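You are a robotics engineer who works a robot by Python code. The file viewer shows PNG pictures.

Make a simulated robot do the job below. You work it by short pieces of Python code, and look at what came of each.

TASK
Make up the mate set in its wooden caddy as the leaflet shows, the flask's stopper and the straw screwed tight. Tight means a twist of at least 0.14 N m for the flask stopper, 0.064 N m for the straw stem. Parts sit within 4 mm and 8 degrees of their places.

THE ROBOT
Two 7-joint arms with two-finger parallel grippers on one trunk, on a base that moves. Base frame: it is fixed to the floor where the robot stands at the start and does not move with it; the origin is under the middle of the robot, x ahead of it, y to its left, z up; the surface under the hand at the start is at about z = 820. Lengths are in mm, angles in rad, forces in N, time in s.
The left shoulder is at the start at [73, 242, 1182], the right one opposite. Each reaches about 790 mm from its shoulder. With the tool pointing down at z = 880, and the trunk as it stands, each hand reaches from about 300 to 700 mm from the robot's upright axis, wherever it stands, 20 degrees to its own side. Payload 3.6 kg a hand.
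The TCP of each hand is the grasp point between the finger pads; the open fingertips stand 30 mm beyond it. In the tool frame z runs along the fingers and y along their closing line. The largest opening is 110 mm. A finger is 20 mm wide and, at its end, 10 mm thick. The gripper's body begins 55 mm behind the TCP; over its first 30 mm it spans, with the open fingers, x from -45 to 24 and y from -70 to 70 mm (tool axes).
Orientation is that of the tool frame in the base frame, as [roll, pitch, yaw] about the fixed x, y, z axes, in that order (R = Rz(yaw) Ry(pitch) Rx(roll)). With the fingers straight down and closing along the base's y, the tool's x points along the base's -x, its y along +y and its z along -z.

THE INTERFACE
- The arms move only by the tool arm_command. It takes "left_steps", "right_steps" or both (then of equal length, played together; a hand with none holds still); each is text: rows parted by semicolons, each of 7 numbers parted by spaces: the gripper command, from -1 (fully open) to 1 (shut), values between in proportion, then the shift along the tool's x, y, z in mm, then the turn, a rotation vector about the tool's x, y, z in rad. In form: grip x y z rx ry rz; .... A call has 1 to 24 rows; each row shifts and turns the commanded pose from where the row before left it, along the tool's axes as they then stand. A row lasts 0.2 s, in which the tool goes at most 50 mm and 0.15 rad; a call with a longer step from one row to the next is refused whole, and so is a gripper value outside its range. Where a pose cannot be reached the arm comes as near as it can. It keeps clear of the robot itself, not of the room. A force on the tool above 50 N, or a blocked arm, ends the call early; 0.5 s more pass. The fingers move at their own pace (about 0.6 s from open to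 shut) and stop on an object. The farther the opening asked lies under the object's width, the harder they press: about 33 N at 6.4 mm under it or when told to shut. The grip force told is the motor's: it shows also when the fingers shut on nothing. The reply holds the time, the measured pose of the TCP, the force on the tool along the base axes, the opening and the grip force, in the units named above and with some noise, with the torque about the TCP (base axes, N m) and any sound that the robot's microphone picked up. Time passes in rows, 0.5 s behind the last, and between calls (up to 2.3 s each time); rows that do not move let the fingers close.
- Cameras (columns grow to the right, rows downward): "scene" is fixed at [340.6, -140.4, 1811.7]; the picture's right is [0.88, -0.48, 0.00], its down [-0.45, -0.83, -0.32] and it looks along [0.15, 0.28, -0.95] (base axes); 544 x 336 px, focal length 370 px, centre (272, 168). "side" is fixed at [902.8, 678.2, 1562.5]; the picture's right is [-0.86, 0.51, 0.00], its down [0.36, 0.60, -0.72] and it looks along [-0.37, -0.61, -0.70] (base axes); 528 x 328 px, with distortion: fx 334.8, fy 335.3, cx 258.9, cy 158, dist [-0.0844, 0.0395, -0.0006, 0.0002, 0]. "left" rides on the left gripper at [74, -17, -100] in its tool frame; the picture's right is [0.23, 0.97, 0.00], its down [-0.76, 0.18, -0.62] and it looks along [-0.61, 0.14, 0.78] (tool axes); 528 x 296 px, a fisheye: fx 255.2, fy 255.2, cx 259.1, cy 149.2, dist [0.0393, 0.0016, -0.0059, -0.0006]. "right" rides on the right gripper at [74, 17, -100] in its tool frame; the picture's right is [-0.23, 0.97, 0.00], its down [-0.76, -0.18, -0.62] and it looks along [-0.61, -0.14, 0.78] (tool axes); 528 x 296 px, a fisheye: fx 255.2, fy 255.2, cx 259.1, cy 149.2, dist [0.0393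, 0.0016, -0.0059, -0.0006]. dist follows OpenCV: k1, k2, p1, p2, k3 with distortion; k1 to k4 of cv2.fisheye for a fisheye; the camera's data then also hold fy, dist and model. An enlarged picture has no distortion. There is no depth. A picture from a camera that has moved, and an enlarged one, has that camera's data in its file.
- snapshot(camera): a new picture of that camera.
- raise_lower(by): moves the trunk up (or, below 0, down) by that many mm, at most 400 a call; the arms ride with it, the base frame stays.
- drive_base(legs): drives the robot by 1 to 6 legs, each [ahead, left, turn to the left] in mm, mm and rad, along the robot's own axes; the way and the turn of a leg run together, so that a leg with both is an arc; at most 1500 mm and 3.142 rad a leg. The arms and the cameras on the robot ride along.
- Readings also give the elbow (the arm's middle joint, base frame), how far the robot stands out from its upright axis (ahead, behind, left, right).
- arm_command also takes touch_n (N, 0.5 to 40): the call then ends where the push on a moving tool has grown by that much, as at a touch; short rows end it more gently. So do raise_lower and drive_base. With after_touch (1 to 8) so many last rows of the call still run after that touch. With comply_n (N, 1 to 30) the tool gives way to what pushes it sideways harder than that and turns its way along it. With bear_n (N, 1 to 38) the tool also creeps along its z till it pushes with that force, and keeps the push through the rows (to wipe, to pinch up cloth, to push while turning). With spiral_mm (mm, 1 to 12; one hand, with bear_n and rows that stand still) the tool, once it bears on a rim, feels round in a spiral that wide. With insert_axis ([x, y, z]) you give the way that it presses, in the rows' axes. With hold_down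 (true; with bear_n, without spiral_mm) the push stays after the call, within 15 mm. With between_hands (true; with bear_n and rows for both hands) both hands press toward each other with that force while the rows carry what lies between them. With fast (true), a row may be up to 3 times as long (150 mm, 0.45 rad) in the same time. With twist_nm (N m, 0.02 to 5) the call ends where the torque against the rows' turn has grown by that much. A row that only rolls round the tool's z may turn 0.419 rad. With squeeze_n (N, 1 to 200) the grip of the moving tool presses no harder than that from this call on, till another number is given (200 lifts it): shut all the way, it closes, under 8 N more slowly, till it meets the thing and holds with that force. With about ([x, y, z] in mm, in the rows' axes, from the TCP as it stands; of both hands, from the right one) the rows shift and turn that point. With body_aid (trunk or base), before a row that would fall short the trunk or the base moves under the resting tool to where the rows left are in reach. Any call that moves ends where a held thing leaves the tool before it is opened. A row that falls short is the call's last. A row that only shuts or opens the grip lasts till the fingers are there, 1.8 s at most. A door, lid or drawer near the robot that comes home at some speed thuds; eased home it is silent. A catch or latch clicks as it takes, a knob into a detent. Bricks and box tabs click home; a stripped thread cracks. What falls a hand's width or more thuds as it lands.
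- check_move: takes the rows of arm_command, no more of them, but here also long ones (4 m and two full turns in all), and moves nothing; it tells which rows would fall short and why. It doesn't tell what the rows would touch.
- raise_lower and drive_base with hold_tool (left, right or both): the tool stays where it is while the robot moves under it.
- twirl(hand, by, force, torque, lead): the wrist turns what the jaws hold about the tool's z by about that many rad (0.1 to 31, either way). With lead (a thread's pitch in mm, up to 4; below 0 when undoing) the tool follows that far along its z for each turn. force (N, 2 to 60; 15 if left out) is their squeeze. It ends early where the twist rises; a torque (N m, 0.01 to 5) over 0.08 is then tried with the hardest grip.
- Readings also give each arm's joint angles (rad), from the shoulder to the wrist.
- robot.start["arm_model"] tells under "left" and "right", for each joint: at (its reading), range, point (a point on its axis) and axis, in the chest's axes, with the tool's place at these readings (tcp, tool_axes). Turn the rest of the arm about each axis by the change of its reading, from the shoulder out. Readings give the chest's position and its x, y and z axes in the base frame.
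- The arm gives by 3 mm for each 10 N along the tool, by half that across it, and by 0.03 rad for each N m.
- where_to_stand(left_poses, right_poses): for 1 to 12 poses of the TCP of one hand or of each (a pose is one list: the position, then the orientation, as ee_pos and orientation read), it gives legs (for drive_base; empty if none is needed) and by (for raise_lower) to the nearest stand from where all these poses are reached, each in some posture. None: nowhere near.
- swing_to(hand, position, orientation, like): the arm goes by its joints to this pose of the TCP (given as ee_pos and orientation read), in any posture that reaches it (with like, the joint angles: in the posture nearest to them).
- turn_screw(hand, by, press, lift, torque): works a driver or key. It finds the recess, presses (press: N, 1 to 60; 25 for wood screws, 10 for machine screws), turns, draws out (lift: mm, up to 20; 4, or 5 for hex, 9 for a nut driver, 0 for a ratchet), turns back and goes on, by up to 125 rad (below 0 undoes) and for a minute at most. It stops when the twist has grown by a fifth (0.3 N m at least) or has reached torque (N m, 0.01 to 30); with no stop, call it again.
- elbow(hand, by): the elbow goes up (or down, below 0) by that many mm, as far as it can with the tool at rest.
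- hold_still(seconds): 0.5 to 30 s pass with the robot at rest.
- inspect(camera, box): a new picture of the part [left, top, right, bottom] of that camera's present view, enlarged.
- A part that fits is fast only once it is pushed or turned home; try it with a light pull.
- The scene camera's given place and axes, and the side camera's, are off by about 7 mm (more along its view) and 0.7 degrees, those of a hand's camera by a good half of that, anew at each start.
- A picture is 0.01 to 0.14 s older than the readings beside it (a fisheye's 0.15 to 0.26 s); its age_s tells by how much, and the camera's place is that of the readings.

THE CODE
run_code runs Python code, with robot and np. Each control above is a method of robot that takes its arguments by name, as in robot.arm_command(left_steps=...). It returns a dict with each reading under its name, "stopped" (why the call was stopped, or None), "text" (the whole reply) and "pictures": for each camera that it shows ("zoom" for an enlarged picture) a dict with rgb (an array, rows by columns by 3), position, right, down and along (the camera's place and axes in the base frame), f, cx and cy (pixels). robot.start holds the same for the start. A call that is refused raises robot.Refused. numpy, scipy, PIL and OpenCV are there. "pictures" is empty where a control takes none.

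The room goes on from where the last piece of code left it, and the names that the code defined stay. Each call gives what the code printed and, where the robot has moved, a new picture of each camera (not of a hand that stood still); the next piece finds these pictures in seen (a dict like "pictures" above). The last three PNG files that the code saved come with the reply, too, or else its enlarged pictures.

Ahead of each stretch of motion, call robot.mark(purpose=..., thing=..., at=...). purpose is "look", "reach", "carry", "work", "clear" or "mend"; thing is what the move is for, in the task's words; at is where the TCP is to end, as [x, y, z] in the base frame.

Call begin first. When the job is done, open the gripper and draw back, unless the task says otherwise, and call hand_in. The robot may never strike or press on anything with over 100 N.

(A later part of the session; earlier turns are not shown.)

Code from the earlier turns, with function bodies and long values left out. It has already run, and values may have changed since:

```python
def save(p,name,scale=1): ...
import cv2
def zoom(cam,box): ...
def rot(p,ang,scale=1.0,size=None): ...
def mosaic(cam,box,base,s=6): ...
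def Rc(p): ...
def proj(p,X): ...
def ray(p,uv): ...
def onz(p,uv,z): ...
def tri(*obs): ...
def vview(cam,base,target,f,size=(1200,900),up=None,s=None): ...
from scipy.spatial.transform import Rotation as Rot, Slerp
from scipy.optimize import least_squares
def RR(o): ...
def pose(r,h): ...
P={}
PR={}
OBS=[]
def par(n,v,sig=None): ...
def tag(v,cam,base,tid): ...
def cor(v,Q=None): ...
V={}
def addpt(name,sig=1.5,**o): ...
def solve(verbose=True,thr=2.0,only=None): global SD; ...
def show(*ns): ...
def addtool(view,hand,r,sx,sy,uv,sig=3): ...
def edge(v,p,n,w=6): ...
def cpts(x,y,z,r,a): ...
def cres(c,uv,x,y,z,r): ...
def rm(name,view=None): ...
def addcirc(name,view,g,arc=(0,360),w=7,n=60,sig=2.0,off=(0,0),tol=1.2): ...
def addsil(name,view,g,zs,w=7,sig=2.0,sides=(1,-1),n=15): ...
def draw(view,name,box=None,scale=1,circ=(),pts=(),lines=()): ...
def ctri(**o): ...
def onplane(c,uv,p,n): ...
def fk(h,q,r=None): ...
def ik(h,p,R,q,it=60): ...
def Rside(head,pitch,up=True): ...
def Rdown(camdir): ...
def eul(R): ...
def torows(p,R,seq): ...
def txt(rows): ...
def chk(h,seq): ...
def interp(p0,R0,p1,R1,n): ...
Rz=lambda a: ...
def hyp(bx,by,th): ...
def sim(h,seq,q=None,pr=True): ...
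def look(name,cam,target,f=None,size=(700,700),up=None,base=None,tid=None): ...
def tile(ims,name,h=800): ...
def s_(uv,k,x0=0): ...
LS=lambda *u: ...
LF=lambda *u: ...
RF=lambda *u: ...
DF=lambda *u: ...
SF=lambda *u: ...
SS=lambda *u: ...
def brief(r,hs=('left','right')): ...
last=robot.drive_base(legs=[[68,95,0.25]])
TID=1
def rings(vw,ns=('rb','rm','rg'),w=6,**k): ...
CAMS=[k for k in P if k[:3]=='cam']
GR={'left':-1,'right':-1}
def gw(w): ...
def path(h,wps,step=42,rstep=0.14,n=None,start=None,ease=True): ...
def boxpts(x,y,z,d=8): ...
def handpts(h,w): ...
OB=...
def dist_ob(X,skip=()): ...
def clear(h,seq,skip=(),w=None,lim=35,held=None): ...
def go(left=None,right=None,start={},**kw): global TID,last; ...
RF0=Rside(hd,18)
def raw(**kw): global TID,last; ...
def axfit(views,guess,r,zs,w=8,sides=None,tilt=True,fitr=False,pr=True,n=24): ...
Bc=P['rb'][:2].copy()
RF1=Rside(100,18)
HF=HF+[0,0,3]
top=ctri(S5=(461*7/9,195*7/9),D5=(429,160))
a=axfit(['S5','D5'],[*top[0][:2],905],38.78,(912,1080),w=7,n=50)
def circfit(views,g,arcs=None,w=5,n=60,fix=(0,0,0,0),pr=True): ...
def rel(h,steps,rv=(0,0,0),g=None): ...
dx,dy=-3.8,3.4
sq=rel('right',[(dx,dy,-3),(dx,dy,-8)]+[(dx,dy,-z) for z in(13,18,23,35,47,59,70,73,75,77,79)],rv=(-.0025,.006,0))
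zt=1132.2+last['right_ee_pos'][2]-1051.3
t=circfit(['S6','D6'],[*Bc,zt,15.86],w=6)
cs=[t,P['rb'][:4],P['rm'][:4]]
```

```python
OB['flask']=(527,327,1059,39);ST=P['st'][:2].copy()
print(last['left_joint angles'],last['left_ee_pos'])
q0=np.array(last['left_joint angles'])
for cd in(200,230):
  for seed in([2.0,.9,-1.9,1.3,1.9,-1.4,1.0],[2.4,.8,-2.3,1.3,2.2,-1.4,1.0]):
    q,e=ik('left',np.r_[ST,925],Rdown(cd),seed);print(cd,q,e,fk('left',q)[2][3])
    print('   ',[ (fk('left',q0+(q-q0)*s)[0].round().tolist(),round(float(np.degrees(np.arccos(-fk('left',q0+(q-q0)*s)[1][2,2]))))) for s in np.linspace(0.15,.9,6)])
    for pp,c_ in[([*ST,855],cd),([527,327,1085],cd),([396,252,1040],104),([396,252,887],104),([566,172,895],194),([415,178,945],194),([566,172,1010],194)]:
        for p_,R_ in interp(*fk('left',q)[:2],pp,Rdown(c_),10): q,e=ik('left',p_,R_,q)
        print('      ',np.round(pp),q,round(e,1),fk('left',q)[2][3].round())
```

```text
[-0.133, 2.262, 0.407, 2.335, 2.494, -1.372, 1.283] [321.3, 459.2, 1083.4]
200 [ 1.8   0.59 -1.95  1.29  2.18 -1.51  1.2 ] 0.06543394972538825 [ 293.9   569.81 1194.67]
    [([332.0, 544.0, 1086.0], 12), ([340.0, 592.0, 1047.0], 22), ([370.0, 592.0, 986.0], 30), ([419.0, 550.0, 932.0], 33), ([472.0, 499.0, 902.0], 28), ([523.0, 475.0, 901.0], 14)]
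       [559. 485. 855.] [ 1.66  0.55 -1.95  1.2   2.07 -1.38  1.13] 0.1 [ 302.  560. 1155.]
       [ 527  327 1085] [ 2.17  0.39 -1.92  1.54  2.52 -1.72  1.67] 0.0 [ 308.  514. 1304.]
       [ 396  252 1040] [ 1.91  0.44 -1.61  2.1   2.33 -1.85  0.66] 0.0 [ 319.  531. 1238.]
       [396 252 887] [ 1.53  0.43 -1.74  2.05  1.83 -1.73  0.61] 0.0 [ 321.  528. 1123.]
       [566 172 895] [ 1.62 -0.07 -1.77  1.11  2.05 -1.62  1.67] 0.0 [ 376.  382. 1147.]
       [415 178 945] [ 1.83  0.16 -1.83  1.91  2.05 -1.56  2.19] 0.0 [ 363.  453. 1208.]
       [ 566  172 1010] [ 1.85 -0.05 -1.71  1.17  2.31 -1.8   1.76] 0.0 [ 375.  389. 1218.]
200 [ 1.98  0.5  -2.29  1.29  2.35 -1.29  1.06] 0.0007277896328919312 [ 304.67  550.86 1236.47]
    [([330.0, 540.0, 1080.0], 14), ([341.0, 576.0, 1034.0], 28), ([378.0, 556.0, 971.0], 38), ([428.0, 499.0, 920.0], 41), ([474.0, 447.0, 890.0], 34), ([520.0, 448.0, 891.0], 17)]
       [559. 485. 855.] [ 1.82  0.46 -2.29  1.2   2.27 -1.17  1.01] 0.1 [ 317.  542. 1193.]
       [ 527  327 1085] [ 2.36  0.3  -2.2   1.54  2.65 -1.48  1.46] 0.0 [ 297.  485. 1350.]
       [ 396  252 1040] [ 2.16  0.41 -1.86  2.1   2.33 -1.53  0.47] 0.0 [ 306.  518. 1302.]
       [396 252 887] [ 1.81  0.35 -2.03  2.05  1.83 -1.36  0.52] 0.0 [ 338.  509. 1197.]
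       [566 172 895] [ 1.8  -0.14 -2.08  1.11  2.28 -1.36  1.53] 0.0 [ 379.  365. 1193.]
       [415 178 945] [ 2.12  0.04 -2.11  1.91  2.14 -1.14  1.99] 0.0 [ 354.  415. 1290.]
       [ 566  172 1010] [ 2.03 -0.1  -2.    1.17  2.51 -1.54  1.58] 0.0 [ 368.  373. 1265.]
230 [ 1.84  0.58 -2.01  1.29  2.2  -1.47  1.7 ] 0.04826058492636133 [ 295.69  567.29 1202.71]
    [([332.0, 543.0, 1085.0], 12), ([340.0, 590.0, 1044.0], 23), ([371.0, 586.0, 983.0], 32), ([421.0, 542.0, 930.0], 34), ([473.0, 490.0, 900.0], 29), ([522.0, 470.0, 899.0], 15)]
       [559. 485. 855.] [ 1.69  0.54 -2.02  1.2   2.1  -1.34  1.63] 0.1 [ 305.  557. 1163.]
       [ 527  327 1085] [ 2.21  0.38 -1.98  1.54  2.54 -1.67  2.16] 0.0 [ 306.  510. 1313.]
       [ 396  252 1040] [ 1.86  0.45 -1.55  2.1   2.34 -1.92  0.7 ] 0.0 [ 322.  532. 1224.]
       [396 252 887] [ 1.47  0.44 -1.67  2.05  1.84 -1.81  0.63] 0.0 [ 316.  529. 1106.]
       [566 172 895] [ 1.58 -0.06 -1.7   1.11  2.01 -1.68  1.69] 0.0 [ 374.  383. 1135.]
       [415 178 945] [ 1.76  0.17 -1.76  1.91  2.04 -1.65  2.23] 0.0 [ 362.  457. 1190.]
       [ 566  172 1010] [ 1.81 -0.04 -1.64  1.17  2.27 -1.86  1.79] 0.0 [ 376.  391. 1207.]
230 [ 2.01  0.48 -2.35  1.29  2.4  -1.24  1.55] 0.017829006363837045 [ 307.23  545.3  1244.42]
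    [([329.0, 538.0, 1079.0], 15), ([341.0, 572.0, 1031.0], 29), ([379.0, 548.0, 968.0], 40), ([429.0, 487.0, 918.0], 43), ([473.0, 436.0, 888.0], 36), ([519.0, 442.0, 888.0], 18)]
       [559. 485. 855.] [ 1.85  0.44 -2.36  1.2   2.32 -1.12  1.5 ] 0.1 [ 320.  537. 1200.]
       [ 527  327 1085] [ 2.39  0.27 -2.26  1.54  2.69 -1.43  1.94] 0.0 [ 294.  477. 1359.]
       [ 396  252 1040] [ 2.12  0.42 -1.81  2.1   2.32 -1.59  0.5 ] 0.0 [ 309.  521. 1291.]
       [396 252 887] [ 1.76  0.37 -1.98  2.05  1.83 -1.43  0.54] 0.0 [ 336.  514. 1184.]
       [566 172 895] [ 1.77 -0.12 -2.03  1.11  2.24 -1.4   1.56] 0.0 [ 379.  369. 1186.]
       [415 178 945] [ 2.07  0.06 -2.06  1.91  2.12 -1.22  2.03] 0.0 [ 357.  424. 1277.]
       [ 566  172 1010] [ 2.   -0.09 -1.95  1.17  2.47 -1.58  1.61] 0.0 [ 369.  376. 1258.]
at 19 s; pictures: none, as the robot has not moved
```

```python
RS=Rdown(230)
q,e=ik('left',np.r_[ST,945],RS,[1.8,.65,-1.85,1.3,2.15,-1.6,1.7]);print(q,e)
robot.mark(purpose='reach',thing="flask's stopper",at=[*ST,856])
last=robot.swing_to(hand='left',position=[*ST,945.],orientation=eul(RS),like=q.tolist());TID+=1;brief(last)
look('L7','left',[*ST,840],f=900,size=(900,600),up=[1,0,0])
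draw('L7','a5.png',circ=[(*ST,z,25.4) for z in(820,847)])
```

```text
[ 1.8   0.61 -1.86  1.3   2.18 -1.61  1.77] 0.0012596859910040702
t 23.4 stopped: None
  left [558.5, 486.0, 944.8] [3.139, -0.002, -2.265] F [-0.2, -0.6, 0.5] M [-0.01, -0.02, -0.05] w 109.9 g 0.2 
   q [1.792, 0.616, -1.85, 1.309, 2.175, -1.621, 1.784] el [289.5, 576.4, 1194.5]
  right [527.4, 323.5, 977.8] [-3.123, -1.258, 1.726] F [-0.2, 0.6, -2.1] M [-0.04, 0.0, 0.0] w 77.1 g 33.1 
   q [1.468, 0.382, -1.677, 1.518, -0.682, 0.382, -1.389] el [488.7, -126.4, 1102.4]
at 23 s; pictures: scene, left, side, a5.png
```

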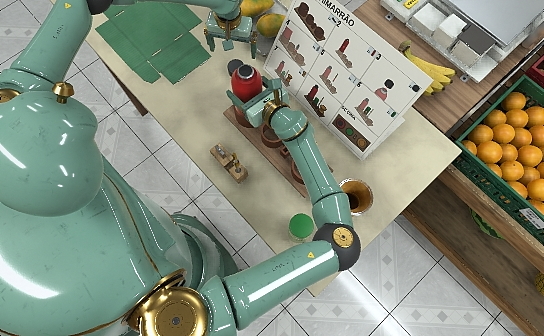

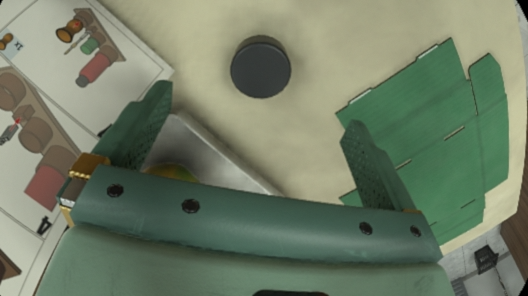

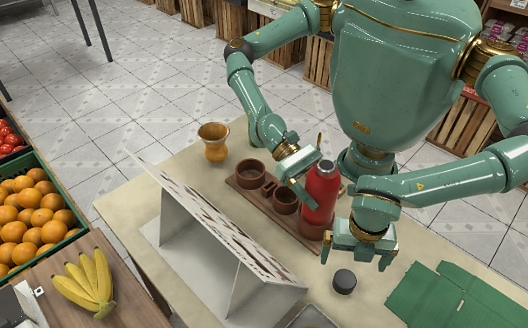

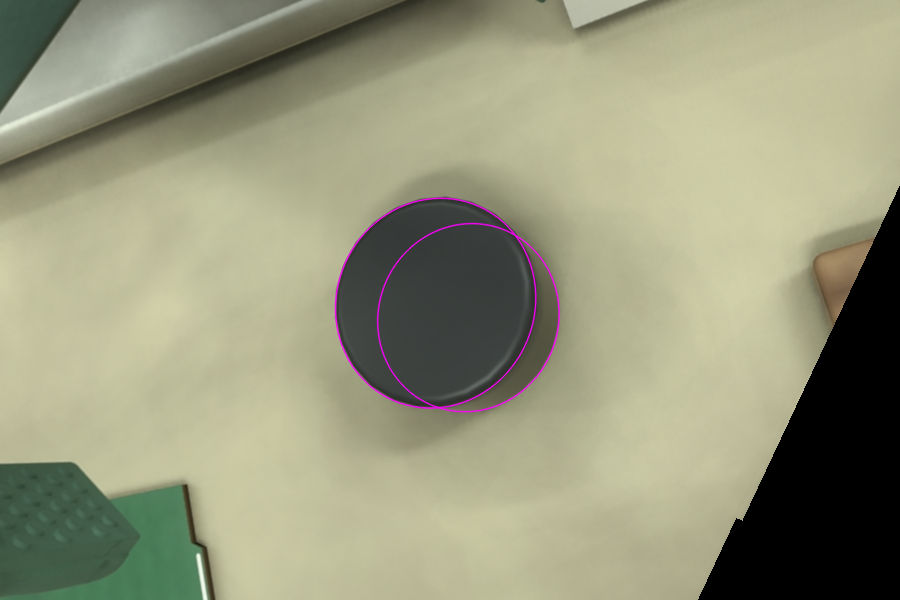

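```python
par('stz',[820,846])
addcirc('stt','L7',lambda Q:(*Q['st'][:2],Q['stz'][1],Q['st'][3]),arc=(100,260),w=4,n=30);addcirc('stb','L7',lambda Q:(*Q['st'][:2],Q['stz'][0],Q['st'][3]),arc=(-50,50),w=4,n=20)
for vw in('MS','MD','L1'):
    addcirc('stt',vw,lambda Q:(*Q['st'][:2],Q['stz'][1],Q['st'][3]),arc=(100,260),w=4,n=20);addcirc('stb',vw,lambda Q:(*Q['st'][:2],Q['stz'][0],Q['st'][3]),arc=(-60,60),w=4,n=20)
addpt('lfBL',2,L7=(574,27))
solve();show('st','stz','rb',*CAMS,V['L7']['tid'])
ST=P['st'][:2].copy()
sq=path('left',[(gw(72),[*ST,885],RS),(gw(70),[*ST,855.5],RS)],step=28,start=(np.r_[559.13,485.44,945],RS))
go(left=sq,start={'left':(np.r_[559.13,485.44,945],RS)})
look('L8','left',[*ST,840],f=1000,size=(900,600),up=[0,0,1])
def tcp_from_cam(v):
    h=v['cam'];s=-1 if h=='left' else 1
    cp=np.array([73.9,s*17.2,-100.3]);al=np.array([-.6068,-s*.1411,.7822]);al/=np.linalg.norm(al);rt=np.cross(al,[0,0,1.]);rt/=np.linalg.norm(rt)
    R=v['B'].T@np.array([rt,np.cross(al,rt),al]);R=Rot.from_matrix(R).as_matrix()
    return v['position']-R@cp,R
c8=circfit(['L8'],[*ST,P['stz'][1],P['st'][3]],arcs={'L8':(100,260)},w=12,fix=(0,0,1,1))
p,R=tcp_from_cam(V['L8']);print(p,eul(R),R.T@(c8[:3]-p))
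draw('L8','a6.png',circ=[c8],pts=[p+R@[sx*10,sy*last['left_width']/2,30] for sx in(1,-1) for sy in(1,-1)])
```

```text
stt L7 30 [559.5 485.7 846.   25.5]
stb L7 19 [559.6 486.  820.   25.9]
stt MS 20 [559.3 485.6 846.   25.5]
stb MS 20 [559.2 485.4 820.   25.7]
stt MD 20 [559.2 485.4 846.   25.6]
stb MD 20 [559.1 485.4 820.   25.8]
stt L1 20 [560.3 485.7 846.   25.3]
stb L1 20 [560.  485.7 820.   25.7]
cost 49.7 n 2465
st [559.32 485.68 848.    25.46] +- [    0.66     0.77 10000.       0.11]
stz [819.57 846.33] +- [1.48 1.48]
rb [528.36 327.47 891.6   45.02  39.91] +- [0.68 0.66 1.4  0.06 0.07]
cam_scene [-1.8  -0.81 -5.35  0.1   5.06 -3.75] +- [1.58 1.42 1.86 1.38 1.48 1.52]
cam_side [ 0.45  2.77 -1.67  2.73  1.16 -0.41] +- [1.38 2.   1.17 1.6  1.52 1.22]
cam_left [-1.95  0.15 -4.55  0.23  0.15 -1.37] +- [0.63 0.82 1.5  1.76 1.63 1.61]
cam_right [-0.01 -2.44  0.54 -6.21 -2.41 -0.28] +- [0.67 0.63 1.55 1.5  1.22 1.6 ]
n_left_7 [ 0.01  0.01 -0.03 -0.03 -0.17  0.11] +- [0.38 0.36 0.38 1.42 1.44 1.48]
left err [-1.42  0.12  0.6 ] [ 1.91 -0.83 -1.07]
t 24.8 stopped: None
  left [557.9, 485.8, 856.1] [3.141, 0.002, -2.27] F [-0.5, 0.1, 0.0] M [0.04, 0.02, 0.0] w 70.4 g 0.1 
   q [1.607, 0.571, -1.843, 1.208, 2.014, -1.452, 1.686] el [296.5, 565.8, 1143.5]
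   left joints allow a turn about the tool's z of [4.712, -1.396]
circle [559.96 484.37 846.25  24.81] {'L8': 53}
[559.42 487.39 854.48] [-3.141266662546826, 0.002569688224546951, -2.2704385297507743] [ 1.99 -2.36  8.23]
at 25 s; pictures: scene, left, side, a6.png
```

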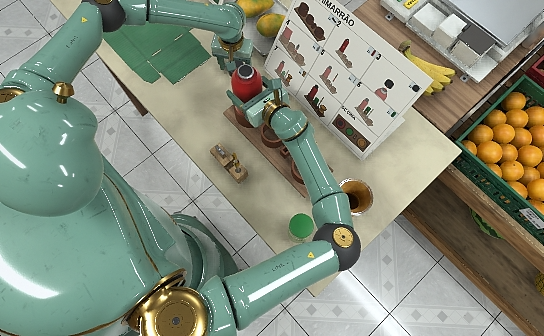

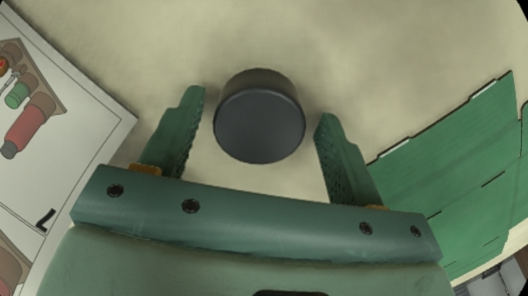

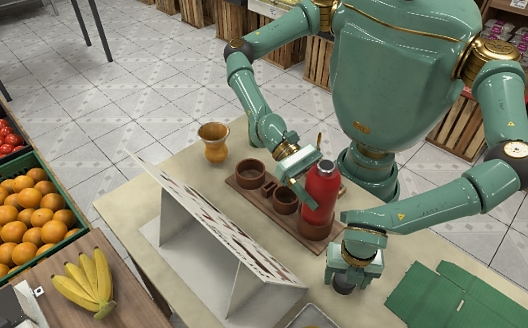

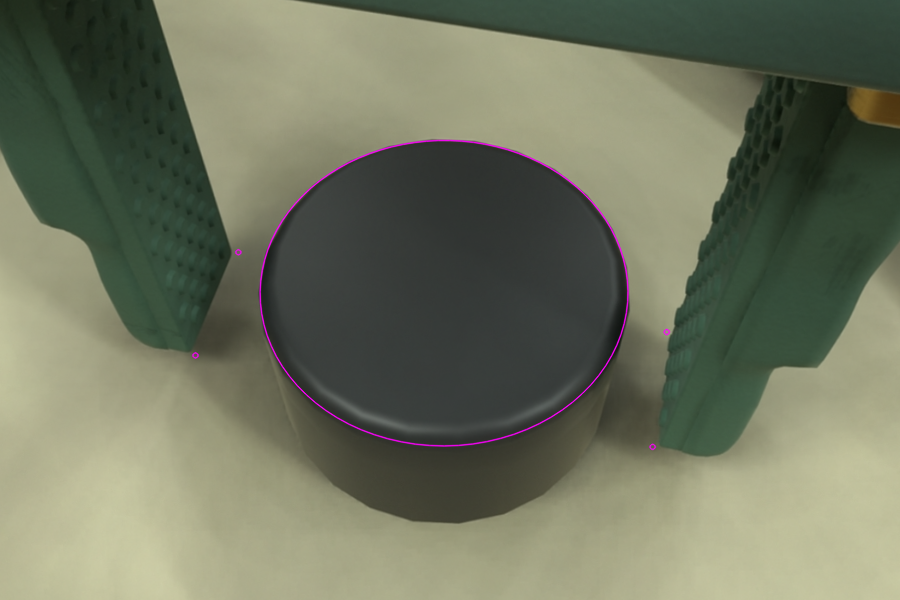

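```python
NS=np.array([.8,.8,.8,1.5,1.5,1.5])
for k in P:
    if k[:2]=='n_': PR[k]=(np.zeros(6),NS)
def tag(v,cam,base,tid):
    v['cam']=cam;v['B']=Rc(base);v['tid']=None
    if cam in('left','right'):
        v['tid']='n_%s_%s'%(cam,tid)
        if v['tid'] not in P: par(v['tid'],np.zeros(6),NS)
    return v
par('tip',[9.5,29.5,1.],np.array([1,1.,1]))
def addtips(view,w,pts,sig=2.5):
    v=V[view];p,R=tcp_from_cam(v);v0=dict(v);v0['tid']=None;V[view+'_t']=v0;rm('tip',view+'_t')
    for (sx,sy),uv in pts.items():
        OBS.append(dict(name='tip',view=view+'_t',fn=lambda Q,c,sx=sx,sy=sy,uv=uv:(proj(c,p+R@np.array([sx*Q['tip'][0],sy*(w/2+Q['tip'][2]),Q['tip'][1]]))[0]-uv)/sig))
addtips('L8',70.4,{(1,1):(190,351),(-1,1):(232,252),(1,-1):(660,446)})
addtips('FL',109.9,{(1,1):(1158,392),(-1,1):(1103,497),(1,-1):(358,222),(-1,-1):(355,348)})
addtips('FR',109.9,{(1,-1):(351,408),(-1,-1):(405,515),(1,1):(1171,236),(-1,1):(1173,366)})
P[V['L8']['tid']][:3]=V['L8']['B']@[-.6,1.3,0]
addcirc('stt','L8',lambda Q:(*Q['st'][:2],Q['stz'][1],Q['st'][3]),arc=(100,260),w=9,n=30);addcirc('stb','L8',lambda Q:(*Q['st'][:2],Q['stz'][0],Q['st'][3]),arc=(-50,50),w=12,n=20)
solve();show('st','stz','rb','tip',*CAMS,V['L8']['tid'])
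def truepose(view):
    v=V[view];p,R=tcp_from_cam(v);e=P[v['tid']];Rw=cv2.Rodrigues(v['B'].T@e[3:]*1e-3)[0]
    return v['position']+v['B'].T@e[:3]+Rw@(p-v['position']),Rw@R
p,R=truepose('L8');print(p,eul(R),R.T@(np.r_[P['st'][:2],P['stz'][0]]-p))
```

```text
stt L8 30 [559.5 485.8 846.3  24.6]
stb L8 20 [559.8 486.4 819.6  25.5]
cost 59.3 n 2537
st [559.79 485.6  848.    25.48] +- [    0.54     0.55 10000.       0.1 ]
stz [819.49 846.07] +- [1.08 1.05]
rb [528.61 327.29 891.79  45.06  39.95] +- [0.51 0.47 0.99 0.06 0.07]
tip [ 9.61 29.62  0.89] +- [0.14 0.7  0.34]
cam_scene [-2.2  -1.36 -6.84 -0.67  5.64 -2.79] +- [1.53 1.43 1.48 1.36 1.46 1.3 ]
cam_side [-0.34  2.81 -2.76  3.37  1.75  0.86] +- [1.31 1.69 1.13 1.6  1.42 1.12]
cam_left [-1.91  0.41 -5.04  0.36 -1.04 -1.51] +- [0.3  0.52 1.03 1.78 1.58 1.35]
cam_right [-0.07 -1.99 -0.71 -6.16 -3.04  0.52] +- [0.28 0.5  0.99 1.49 1.3  1.32]
n_left_8 [ 0.82  0.74 -1.88 -0.18  0.47  0.09] +- [0.48 0.47 0.53 1.46 1.46 1.5 ]
[558.38 487.28 856.43] [3.1414702158525376, 0.0026534961563291493, -2.2702154047704033] [ 0.47 -2.17 36.94]
at 25 s; pictures: none, as the robot has not moved
```

```python
raw(left_steps='1 0.4 -1.8 0.5 0 0 0; 1 0 0 0 0 0 0; 1 0 0 0 0 0 0')
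assert 46<last['left_width']<54
NK=circfit(['S6','D6'],[*t],w=4)
OB.pop('stopper');OB['rfing']=(527,327,995,62);OB['rcam']=(562,232,1118,32)
HS_=np.r_[NK[:2],NK[2]+36.5+11]
st0=(np.r_[P['st'][:2],856.0],RS)
sq=path('left',[(1,[558,483,1000],RS),(1,[550,450,1100],RS),(1,[535,370,1125],RS),(1,HS_,RS)],step=38,start=st0)
heldS=cpts(0,0,37,25.5,np.linspace(0,6.28,24))
clear('left',sq,w=51,held=heldS);chk('left',sq)
```

```text
t 26.0 stopped: None
  left [559.3, 485.4, 855.4] [3.14, 0.0, -2.27] F [-0.9, 0.4, 1.2] M [0.02, -0.04, 0.01] w 50.3 g 32.8 
   q [1.606, 0.562, -1.841, 1.201, 2.018, -1.454, 1.686] el [298.6, 562.0, 1141.7]
   left_mean force [-0.11, -0.14, -0.23]
   right_mean force [-0.21, 0.13, -2.2]
   left joints allow a turn about the tool's z of [4.712, -1.396]
circle [ 526.12  326.65 1058.47   15.9 ] {'S6': 60, 'D6': 60}
left 12 rows; near: {('finger', 'table'): (12.4, 0), ('cam', 'flask'): (15.7, 3), ('cam', 'rfing'): (-6.1, 1), ('held', 'table'): (5.4, 0), ('held', 'flask'): (10.0, 11), ('finger', 'flask'): (17.0, 11), ('finger', 'rcam'): (28.6, 11)} q [ 2.16  0.4  -1.84  1.52  2.55 -1.83  2.25] 0.0
every row is in reach
at 26 s; pictures: scene, left, side
```

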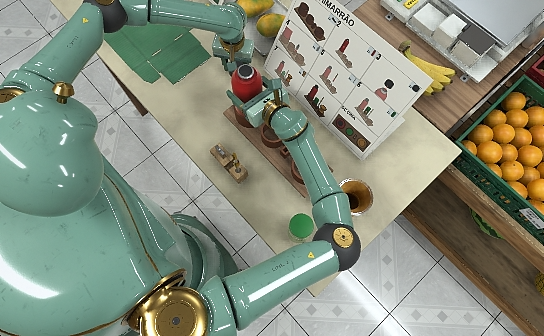

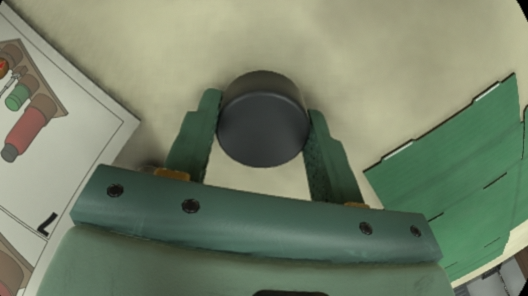

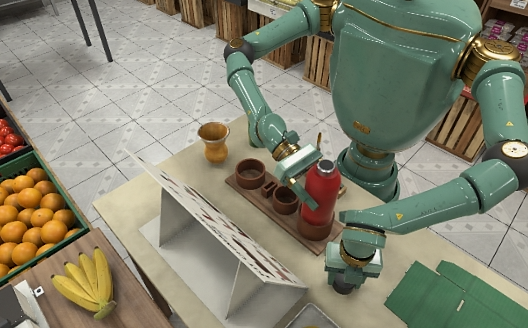

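```python
OB.pop('rfing')
sq=path('left',[(1,[561,493,930],RS),(1,[559,490,1020],RS),(1,[550,450,1105],RS),(1,[535,370,1125],RS),(1,HS_,RS)],step=38,start=st0)
clear('left',sq,w=51,held=heldS)
robot.mark(purpose='carry',thing="flask's stopper",at=[*NK[:2],1085])
go(left=sq,start={'left':st0})
look('S9','scene',[*NK[:2],1065],size=(400,400));look('D9','side',[*NK[:2],1065],size=(400,400));look('L9','left',[*NK[:2],1065],f=900,size=(700,700));look('R9','right',[*NK[:2],1055],f=500,size=(700,700))
tile([draw(k,None,circ=[NK]) for k in('S9','D9')],'a7.png');tile([draw(k,None,circ=[NK]) for k in('L9','R9')],'b7.png')
```

```text
left 12 rows; near: {('finger', 'table'): (12.5, 0), ('cam', 'flask'): (17.9, 0), ('held', 'table'): (5.5, 0), ('held', 'flask'): (10.0, 11), ('finger', 'flask'): (17.0, 11), ('finger', 'rcam'): (28.6, 11)} q [ 2.16  0.4  -1.84  1.52  2.55 -1.83  2.25] 0.0
left err [ 0.18 -2.85 -1.37] [ 2.56 -0.07 -1.07]
t 28.8 stopped: None
  left [526.3, 323.8, 1104.6] [3.14, 0.002, -2.27] F [0.9, -0.6, 0.0] M [0.02, -0.01, 0.05] w 50.3 g 32.9 
   q [2.157, 0.393, -1.841, 1.518, 2.55, -1.822, 2.251] el [309.5, 514.3, 1303.3]
   left joints allow a turn about the tool's z of [5.934, -1.047]
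at 29 s; pictures: scene, left, side, a7.png, b7.png
```

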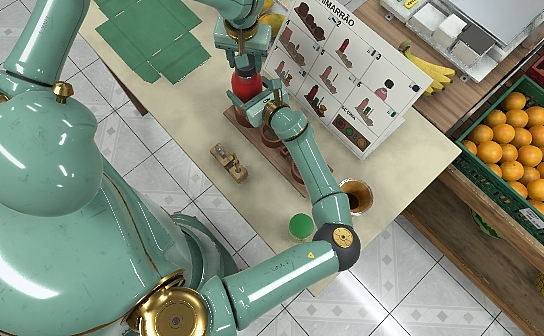

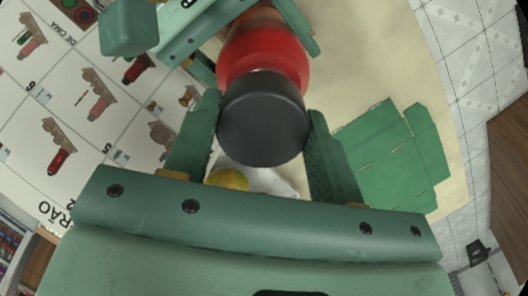

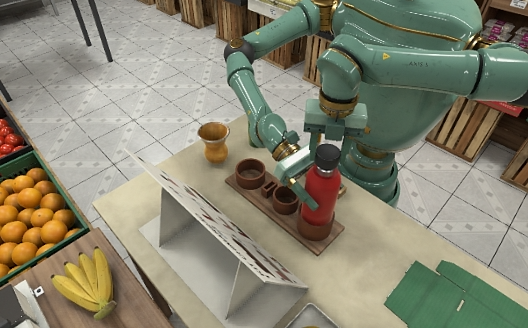

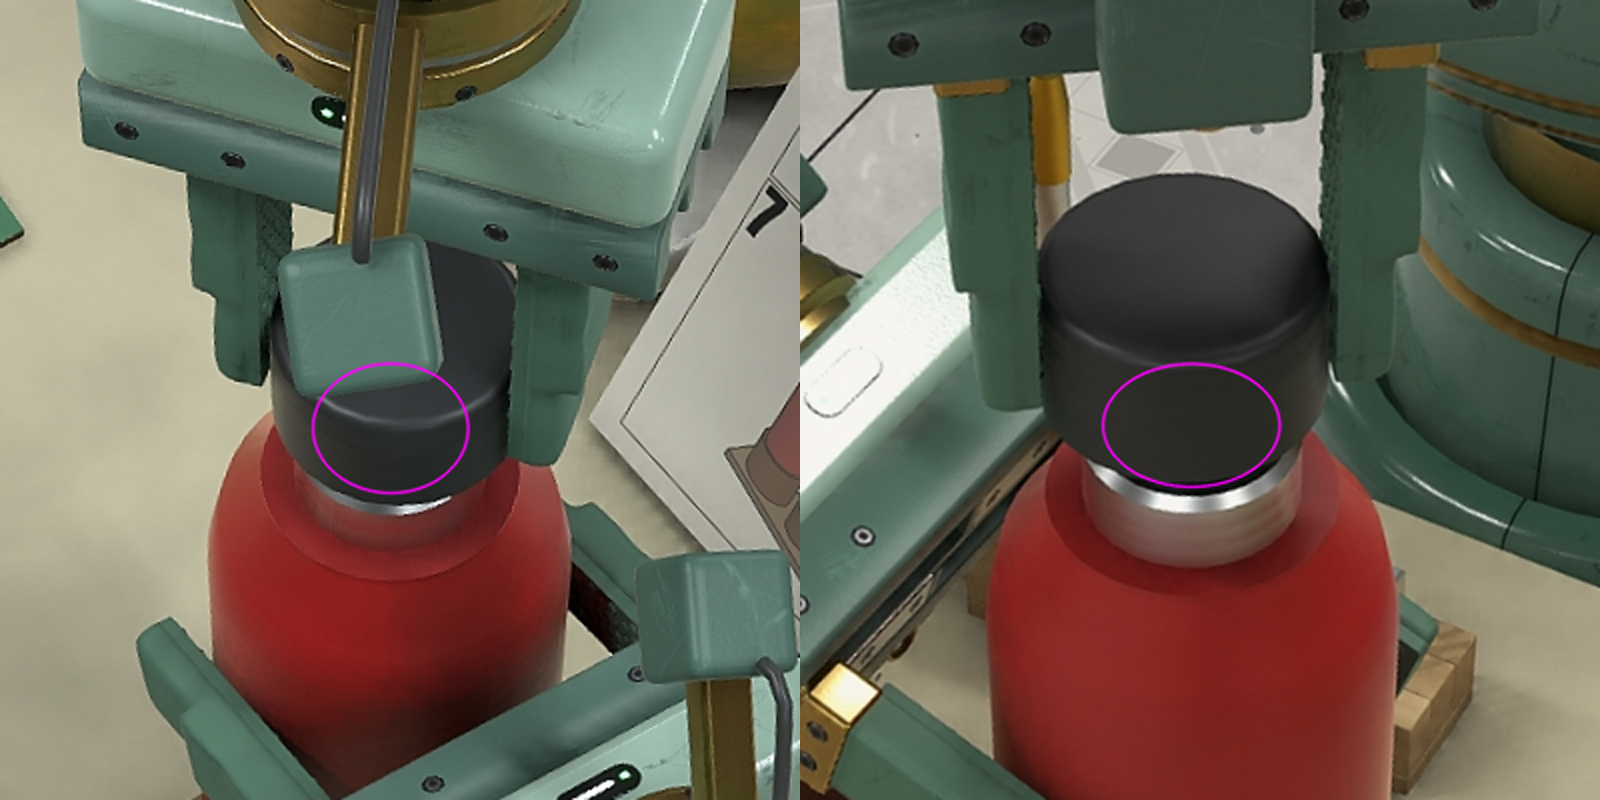

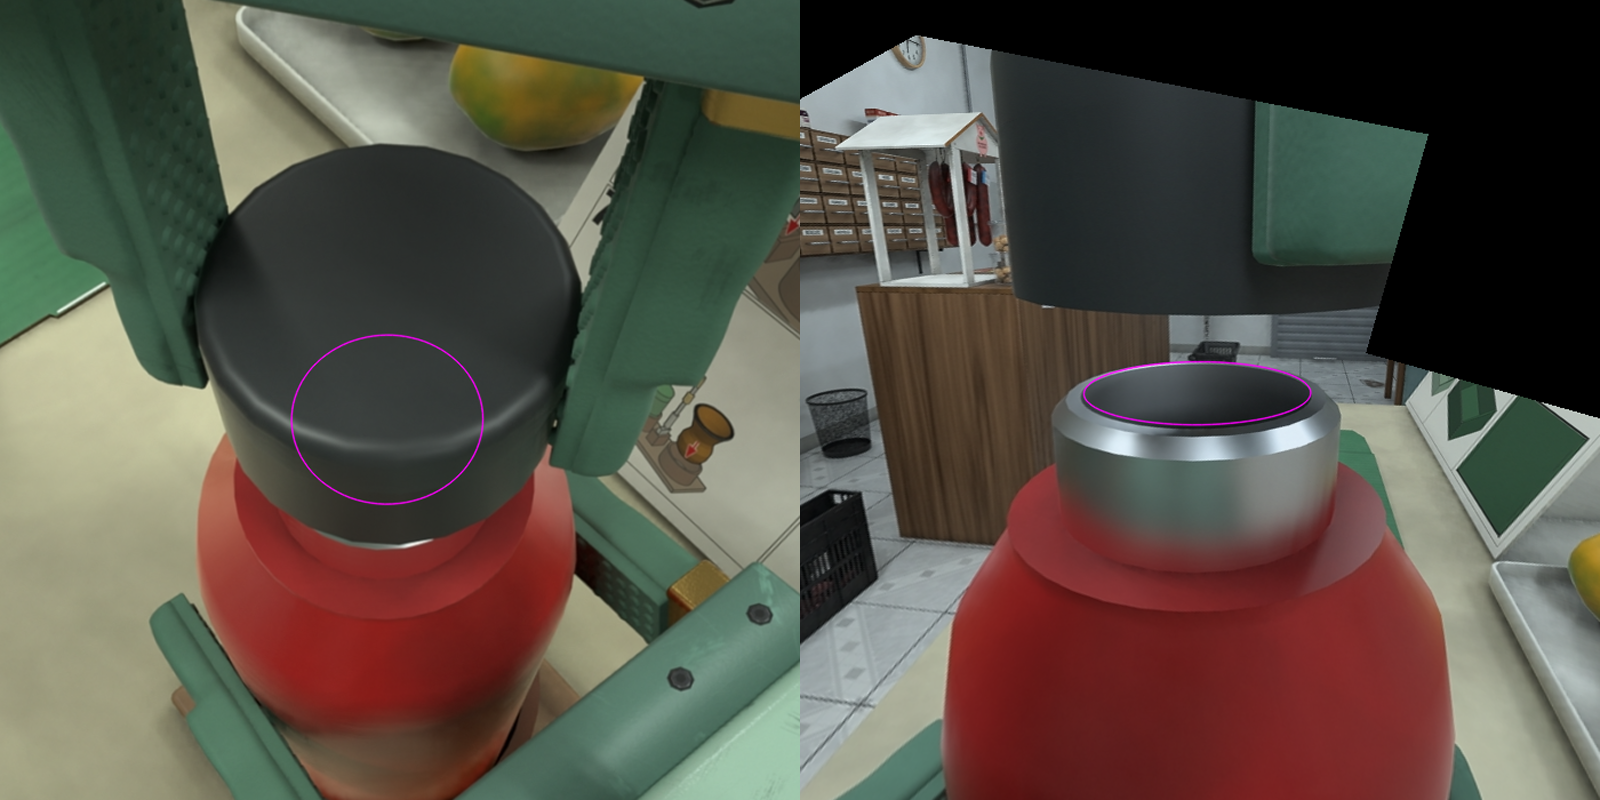

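```python
cb=circfit(['S9','D9'],[526.3,324.5,1068.5,25.48],arcs={'S9':(-60,50),'D9':(-60,60)},w=6,fix=(0,0,0,1))
sh=circfit(['S9','D9'],[*NK[:2],1040,28],arcs={'S9':(-100,100),'D9':(-100,100)},w=5)
nk=circfit(['S9','D9'],[*NK[:2],1055.5,20],arcs={'S9':(-50,50),'D9':(-60,60)},w=3,fix=(0,0,0,1))
cbR=circfit(['R9'],cb,arcs={'R9':(-65,30)},w=10,fix=(0,0,0,1));nkR=circfit(['R9'],NK,w=6,fix=(0,0,0,1))
aR=axfit(['R9','D9'],[*cb[:2],1075],25.48,(1072,1088),sides={'R9':(-1,),'D9':(1,-1)},tilt=False)
tile([draw(k,None,circ=[cb,sh,nk]) for k in('S9','D9')],'a8.png')
```

```text
circle [ 527.47  325.77 1069.5    25.58] {'S9': 60, 'D9': 50}
circle [ 526.15  326.87 1042.18   26.9 ] {'S9': 57, 'D9': 53}
circle [ 526.19  326.8  1056.2    19.98] {'S9': 49, 'D9': 60}
circle [ 531.25  322.76 1069.69   25.58] {'R9': 12}
circle [ 526.48  325.43 1058.41   15.9 ] {'R9': 49}
axis [527.06 326.69] tilt mrad [-0.01  0.  ] r 26.15 {('R9', 1): (0, 9.0), ('R9', -1): (18, -0.01), ('D9', 1): (23, 0.05), ('D9', -1): (24, 0.01)}
at 29 s; pictures: a8.png
```

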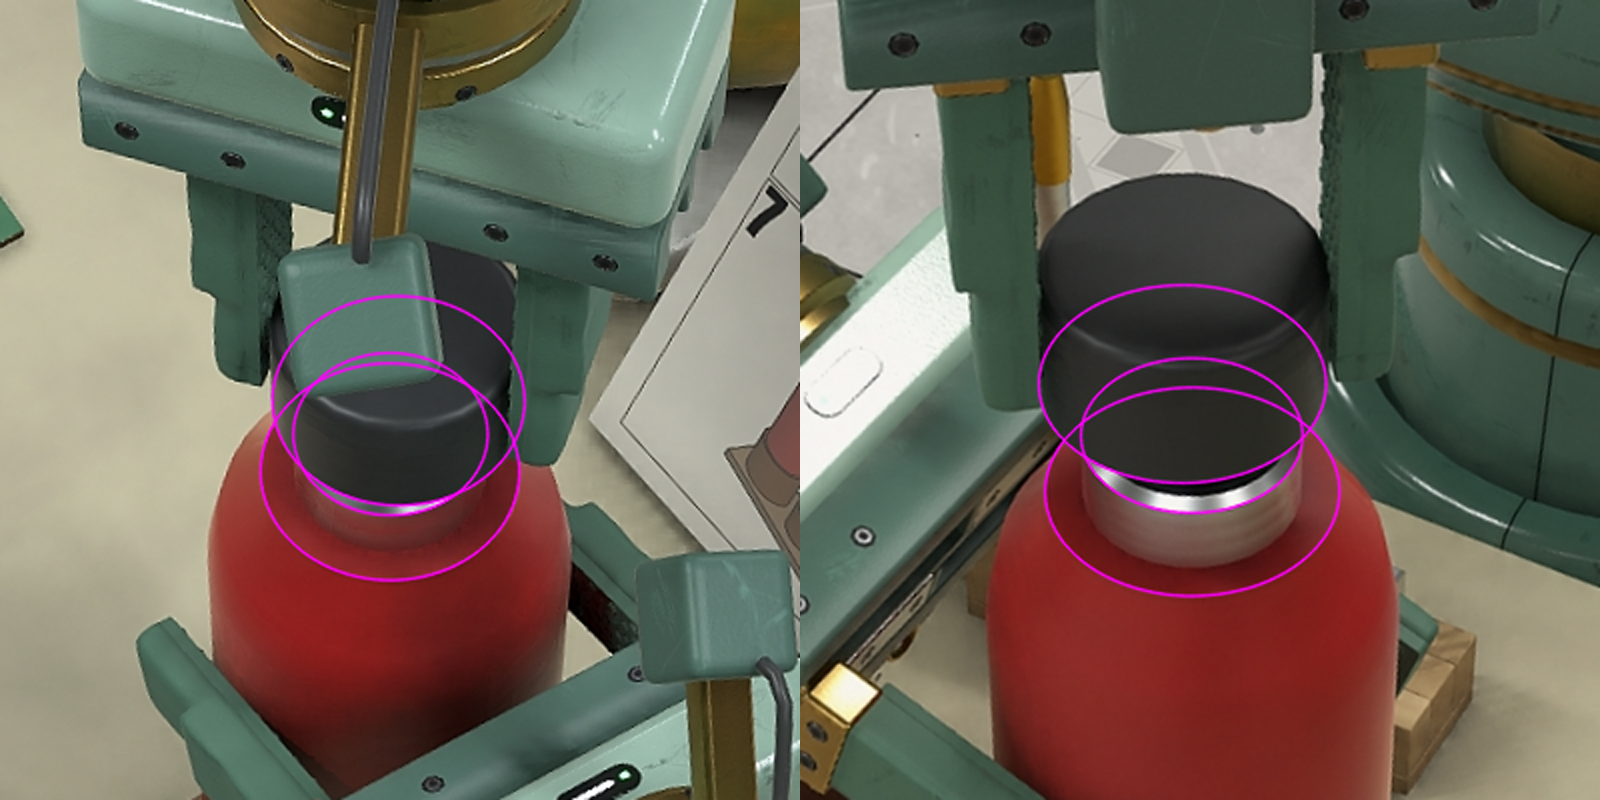

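```python
dx,dy=-1.2,.8
sq=rel('left',[(dx,dy,-z) for z in(4,8,10,12,14,16,18,20,22,24,26)],rv=(-.002,-.004,0))
go(left=sq,touch_n=4);brief(last,['right'])
def capcheck(k,z):
    look('S'+k,'scene',[*NK[:2],1060],size=(400,400));look('D'+k,'side',[*NK[:2],1060],size=(400,400));look('R'+k,'right',[*NK[:2],1055],f=500,size=(600,600))
    tile([V[c+k] for c in'SDR'],'c%s.png'%k,600)
    return circfit(['S'+k,'D'+k],[*NK[:2],z,25.58],arcs={'S'+k:(-60,50),'D'+k:(-60,60)},w=6,fix=(0,0,0,1))
cb=capcheck('10',last['left_ee_pos'][2]-36)
```

```text
left err [1.  1.6 6.8] [ 1.48  0.27 -0.01]
t 31.4 stopped: stopped in row 10 (left hand): the force on the tool changed by as much as was asked; the commanded pose now lies on the row's line, as far along as the tool got
  left [526.1, 326.2, 1085.4] [-3.14, 0.004, -2.27] F [1.4, 0.2, -1.0] M [0.01, -0.04, 0.01] w 50.3 g 32.9 
   q [2.124, 0.407, -1.847, 1.553, 2.492, -1.777, 2.251] el [308.6, 518.7, 1293.1]
   left joints allow a turn about the tool's z of [5.934, -1.222]
   stopped in row 10 (left hand) the force on the tool changed by as much as was asked; the commanded pose now lies on the row's line, as far along as the tool got
t 31.4 stopped: stopped in row 10 (left hand): the force on the tool changed by as much as was asked; the commanded pose now lies on the row's line, as far along as the tool got
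  right [525.3, 322.6, 978.0] [-3.128, -1.259, 1.733] F [-2.6, -0.3, -2.1] M [0.06, -0.09, 0.01] w 77.1 g 32.9 
   q [1.461, 0.384, -1.676, 1.517, -0.684, 0.384, -1.395] el [485.9, -129.4, 1104.2]
   left joints allow a turn about the tool's z of [5.934, -1.222]
   stopped in row 10 (left hand) the force on the tool changed by as much as was asked; the commanded pose now lies on the row's line, as far along as the tool got
circle [ 526.12  325.81 1050.5    25.72] {'S10': 60, 'D10': 60}
at 31 s; pictures: scene, left, side, c10.png
```

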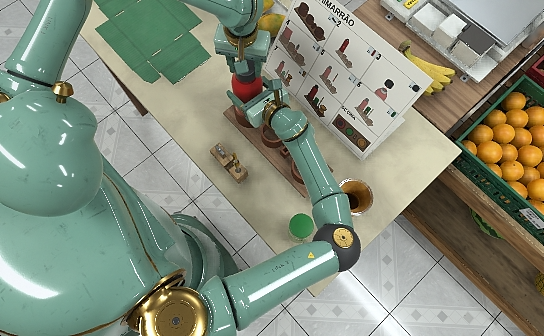

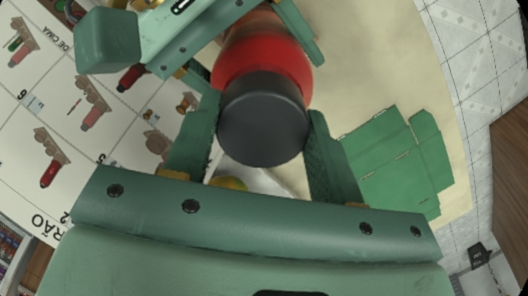

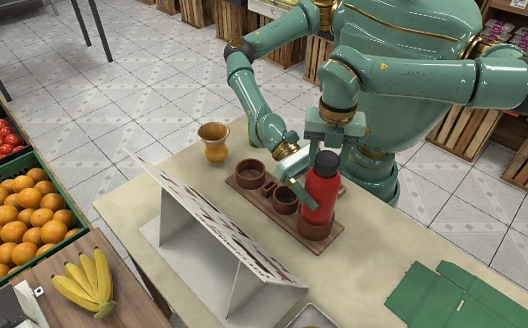

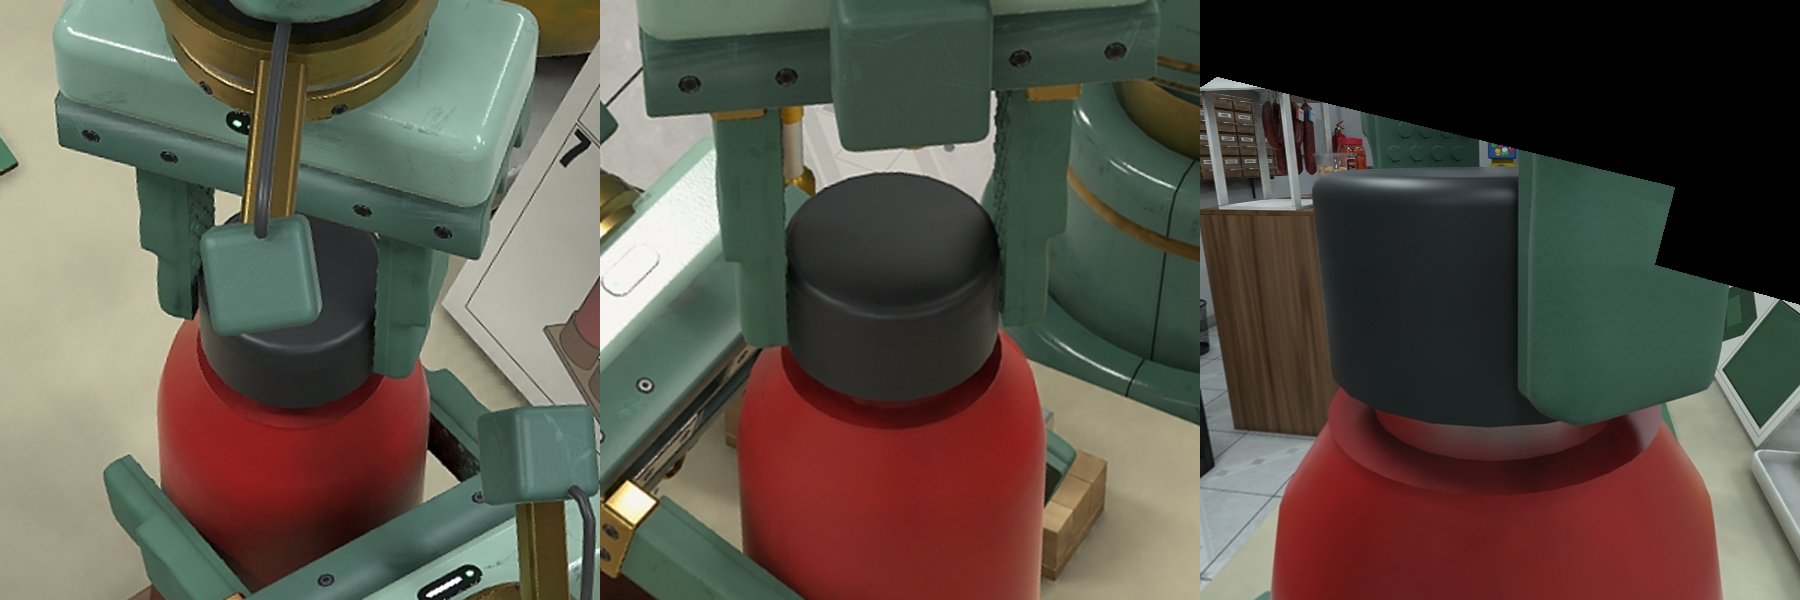

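```python
robot.mark(purpose='work',thing="flask's stopper",at=[526.1,326.2,1081])
raw(left_steps='; '.join(['1 0 0 0 0 0 0.2']*24),bear_n=3,twist_nm=0.12,squeeze_n=10);brief(last,['right'])
cb=capcheck('11',last['left_ee_pos'][2]-35.5)
```

```text
t 36.6 stopped: None
  left [524.9, 326.0, 1083.7] [-3.136, -0.003, -0.792] F [2.5, 1.1, 1.6] M [-0.01, -0.01, 0.04] w 51.0 g 11.2 
   q [1.531, 0.325, -1.0, 1.557, 2.669, -2.883, -1.744] el [335.4, 506.5, 1141.6]
   left joints allow a turn about the tool's z of [1.222, -5.934]
t 36.6 stopped: None
  right [525.5, 322.7, 978.0] [-3.135, -1.257, 1.739] F [-2.6, -1.1, -2.7] M [0.07, -0.23, -0.03] w 77.1 g 32.8 
   q [1.463, 0.384, -1.676, 1.517, -0.684, 0.382, -1.395] el [485.9, -129.4, 1104.2]
   left joints allow a turn about the tool's z of [1.222, -5.934]
circle [ 526.01  325.64 1047.4    25.64] {'S11': 31, 'D11': 35}
at 37 s; pictures: scene, left, side, c11.png
```

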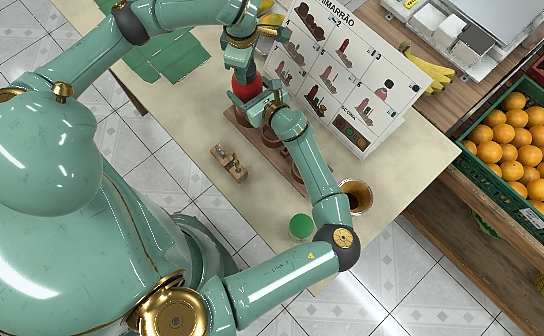

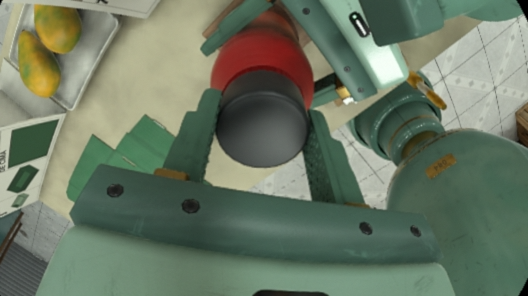

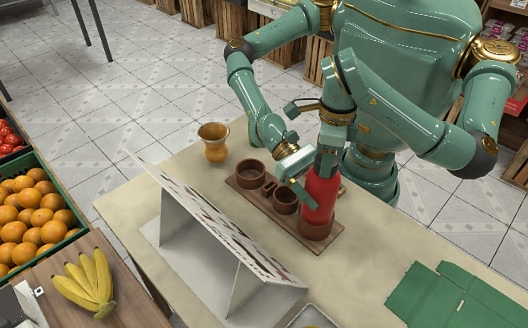

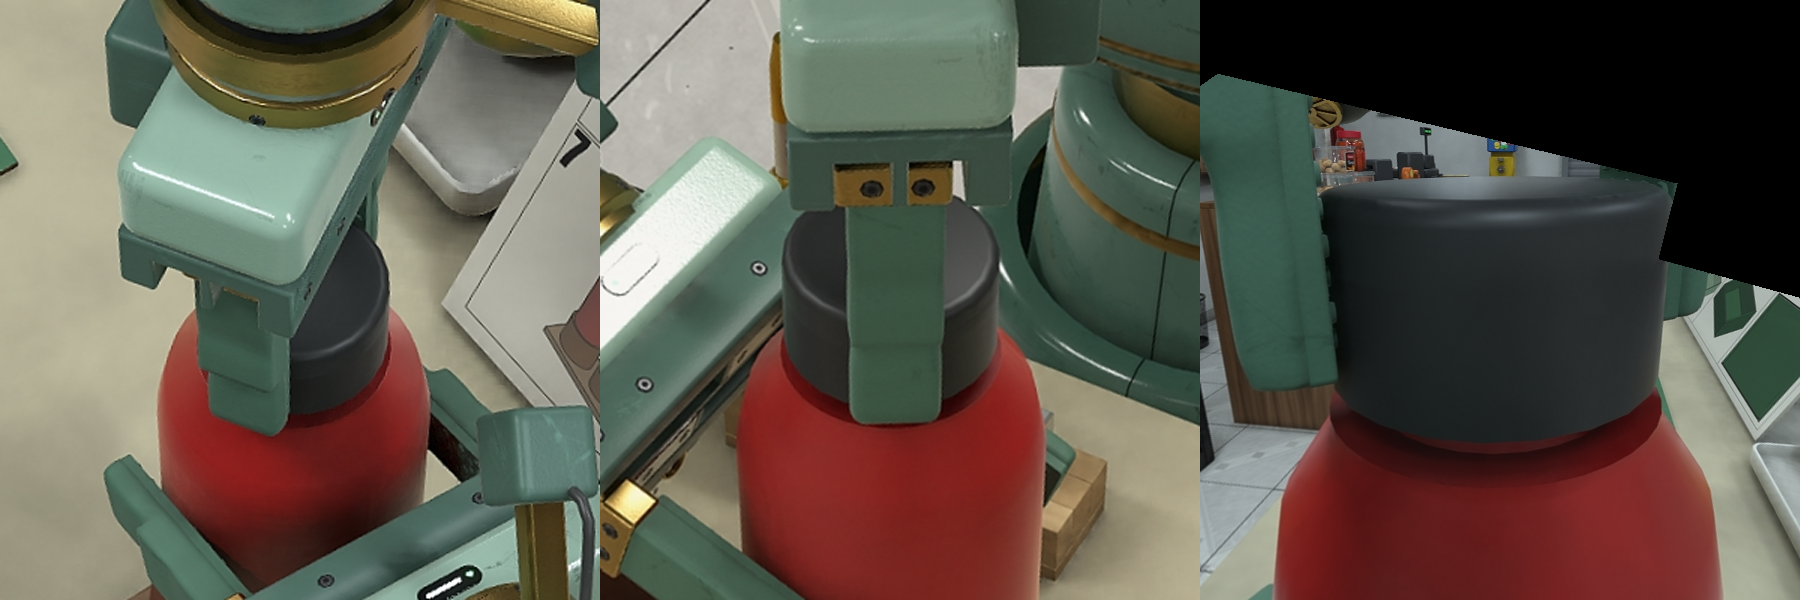

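```python
last=robot.twirl(hand='left',by=12,force=12,torque=0.22,lead=3.5);TID+=1;print(last['text'])
cb=capcheck('12',1045)
```

```text
t: 67.9
left_ee_pos: [527.1, 327.2, 1077.4]
left_orientation: [-3.139, 0.005, 1.156]
left_wrist_force: [-0.3, -0.2, 0.1]
left_mean force: [-0.26, 0.0, -0.27]
left_moment: [0.02, -0.01, 0.0]
left_width: 65.0
left_grasp_force: 0.0
left_joint angles: [2.007, 0.428, -1.707, 1.55, 2.445, -1.897, -0.522]
left_elbow: [317.7, 525.8, 1263.9]
right_ee_pos: [525.8, 322.5, 978.1]
right_orientation: [-3.127, -1.26, 1.727]
right_wrist_force: [-0.1, 0.4, -1.6]
right_mean force: [0.27, 0.16, -2.42]
right_moment: [-0.11, -0.03, 0.0]
right_width: 77.1
right_grasp_force: 33.1
right_joint angles: [1.461, 0.386, -1.674, 1.52, -0.682, 0.377, -1.393]
right_elbow: [486.1, -128.2, 1102.1]
trunk travel left (down, up): [-299.0, 464.0]
robot x, y, heading: [51.6, 101.8, 0.254]
stands out: [572.0, 304.0, 412.0, 398.0]
chest position: [106.7, 117.0, 1186.3]
chest axes: [[0.9583, 0.2438, -0.1489], [-0.2466, 0.9691, -0.0002], [0.1443, 0.0369, 0.9888]]
fingers rolled: 7.435
strokes: 6
stopped: the twist at the wrist rose to the torque asked for
circle [ 526.55  325.18 1042.7    25.72] {'S12': 60, 'D12': 44}
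at 68 s; pictures: scene, left, side, c12.png
```

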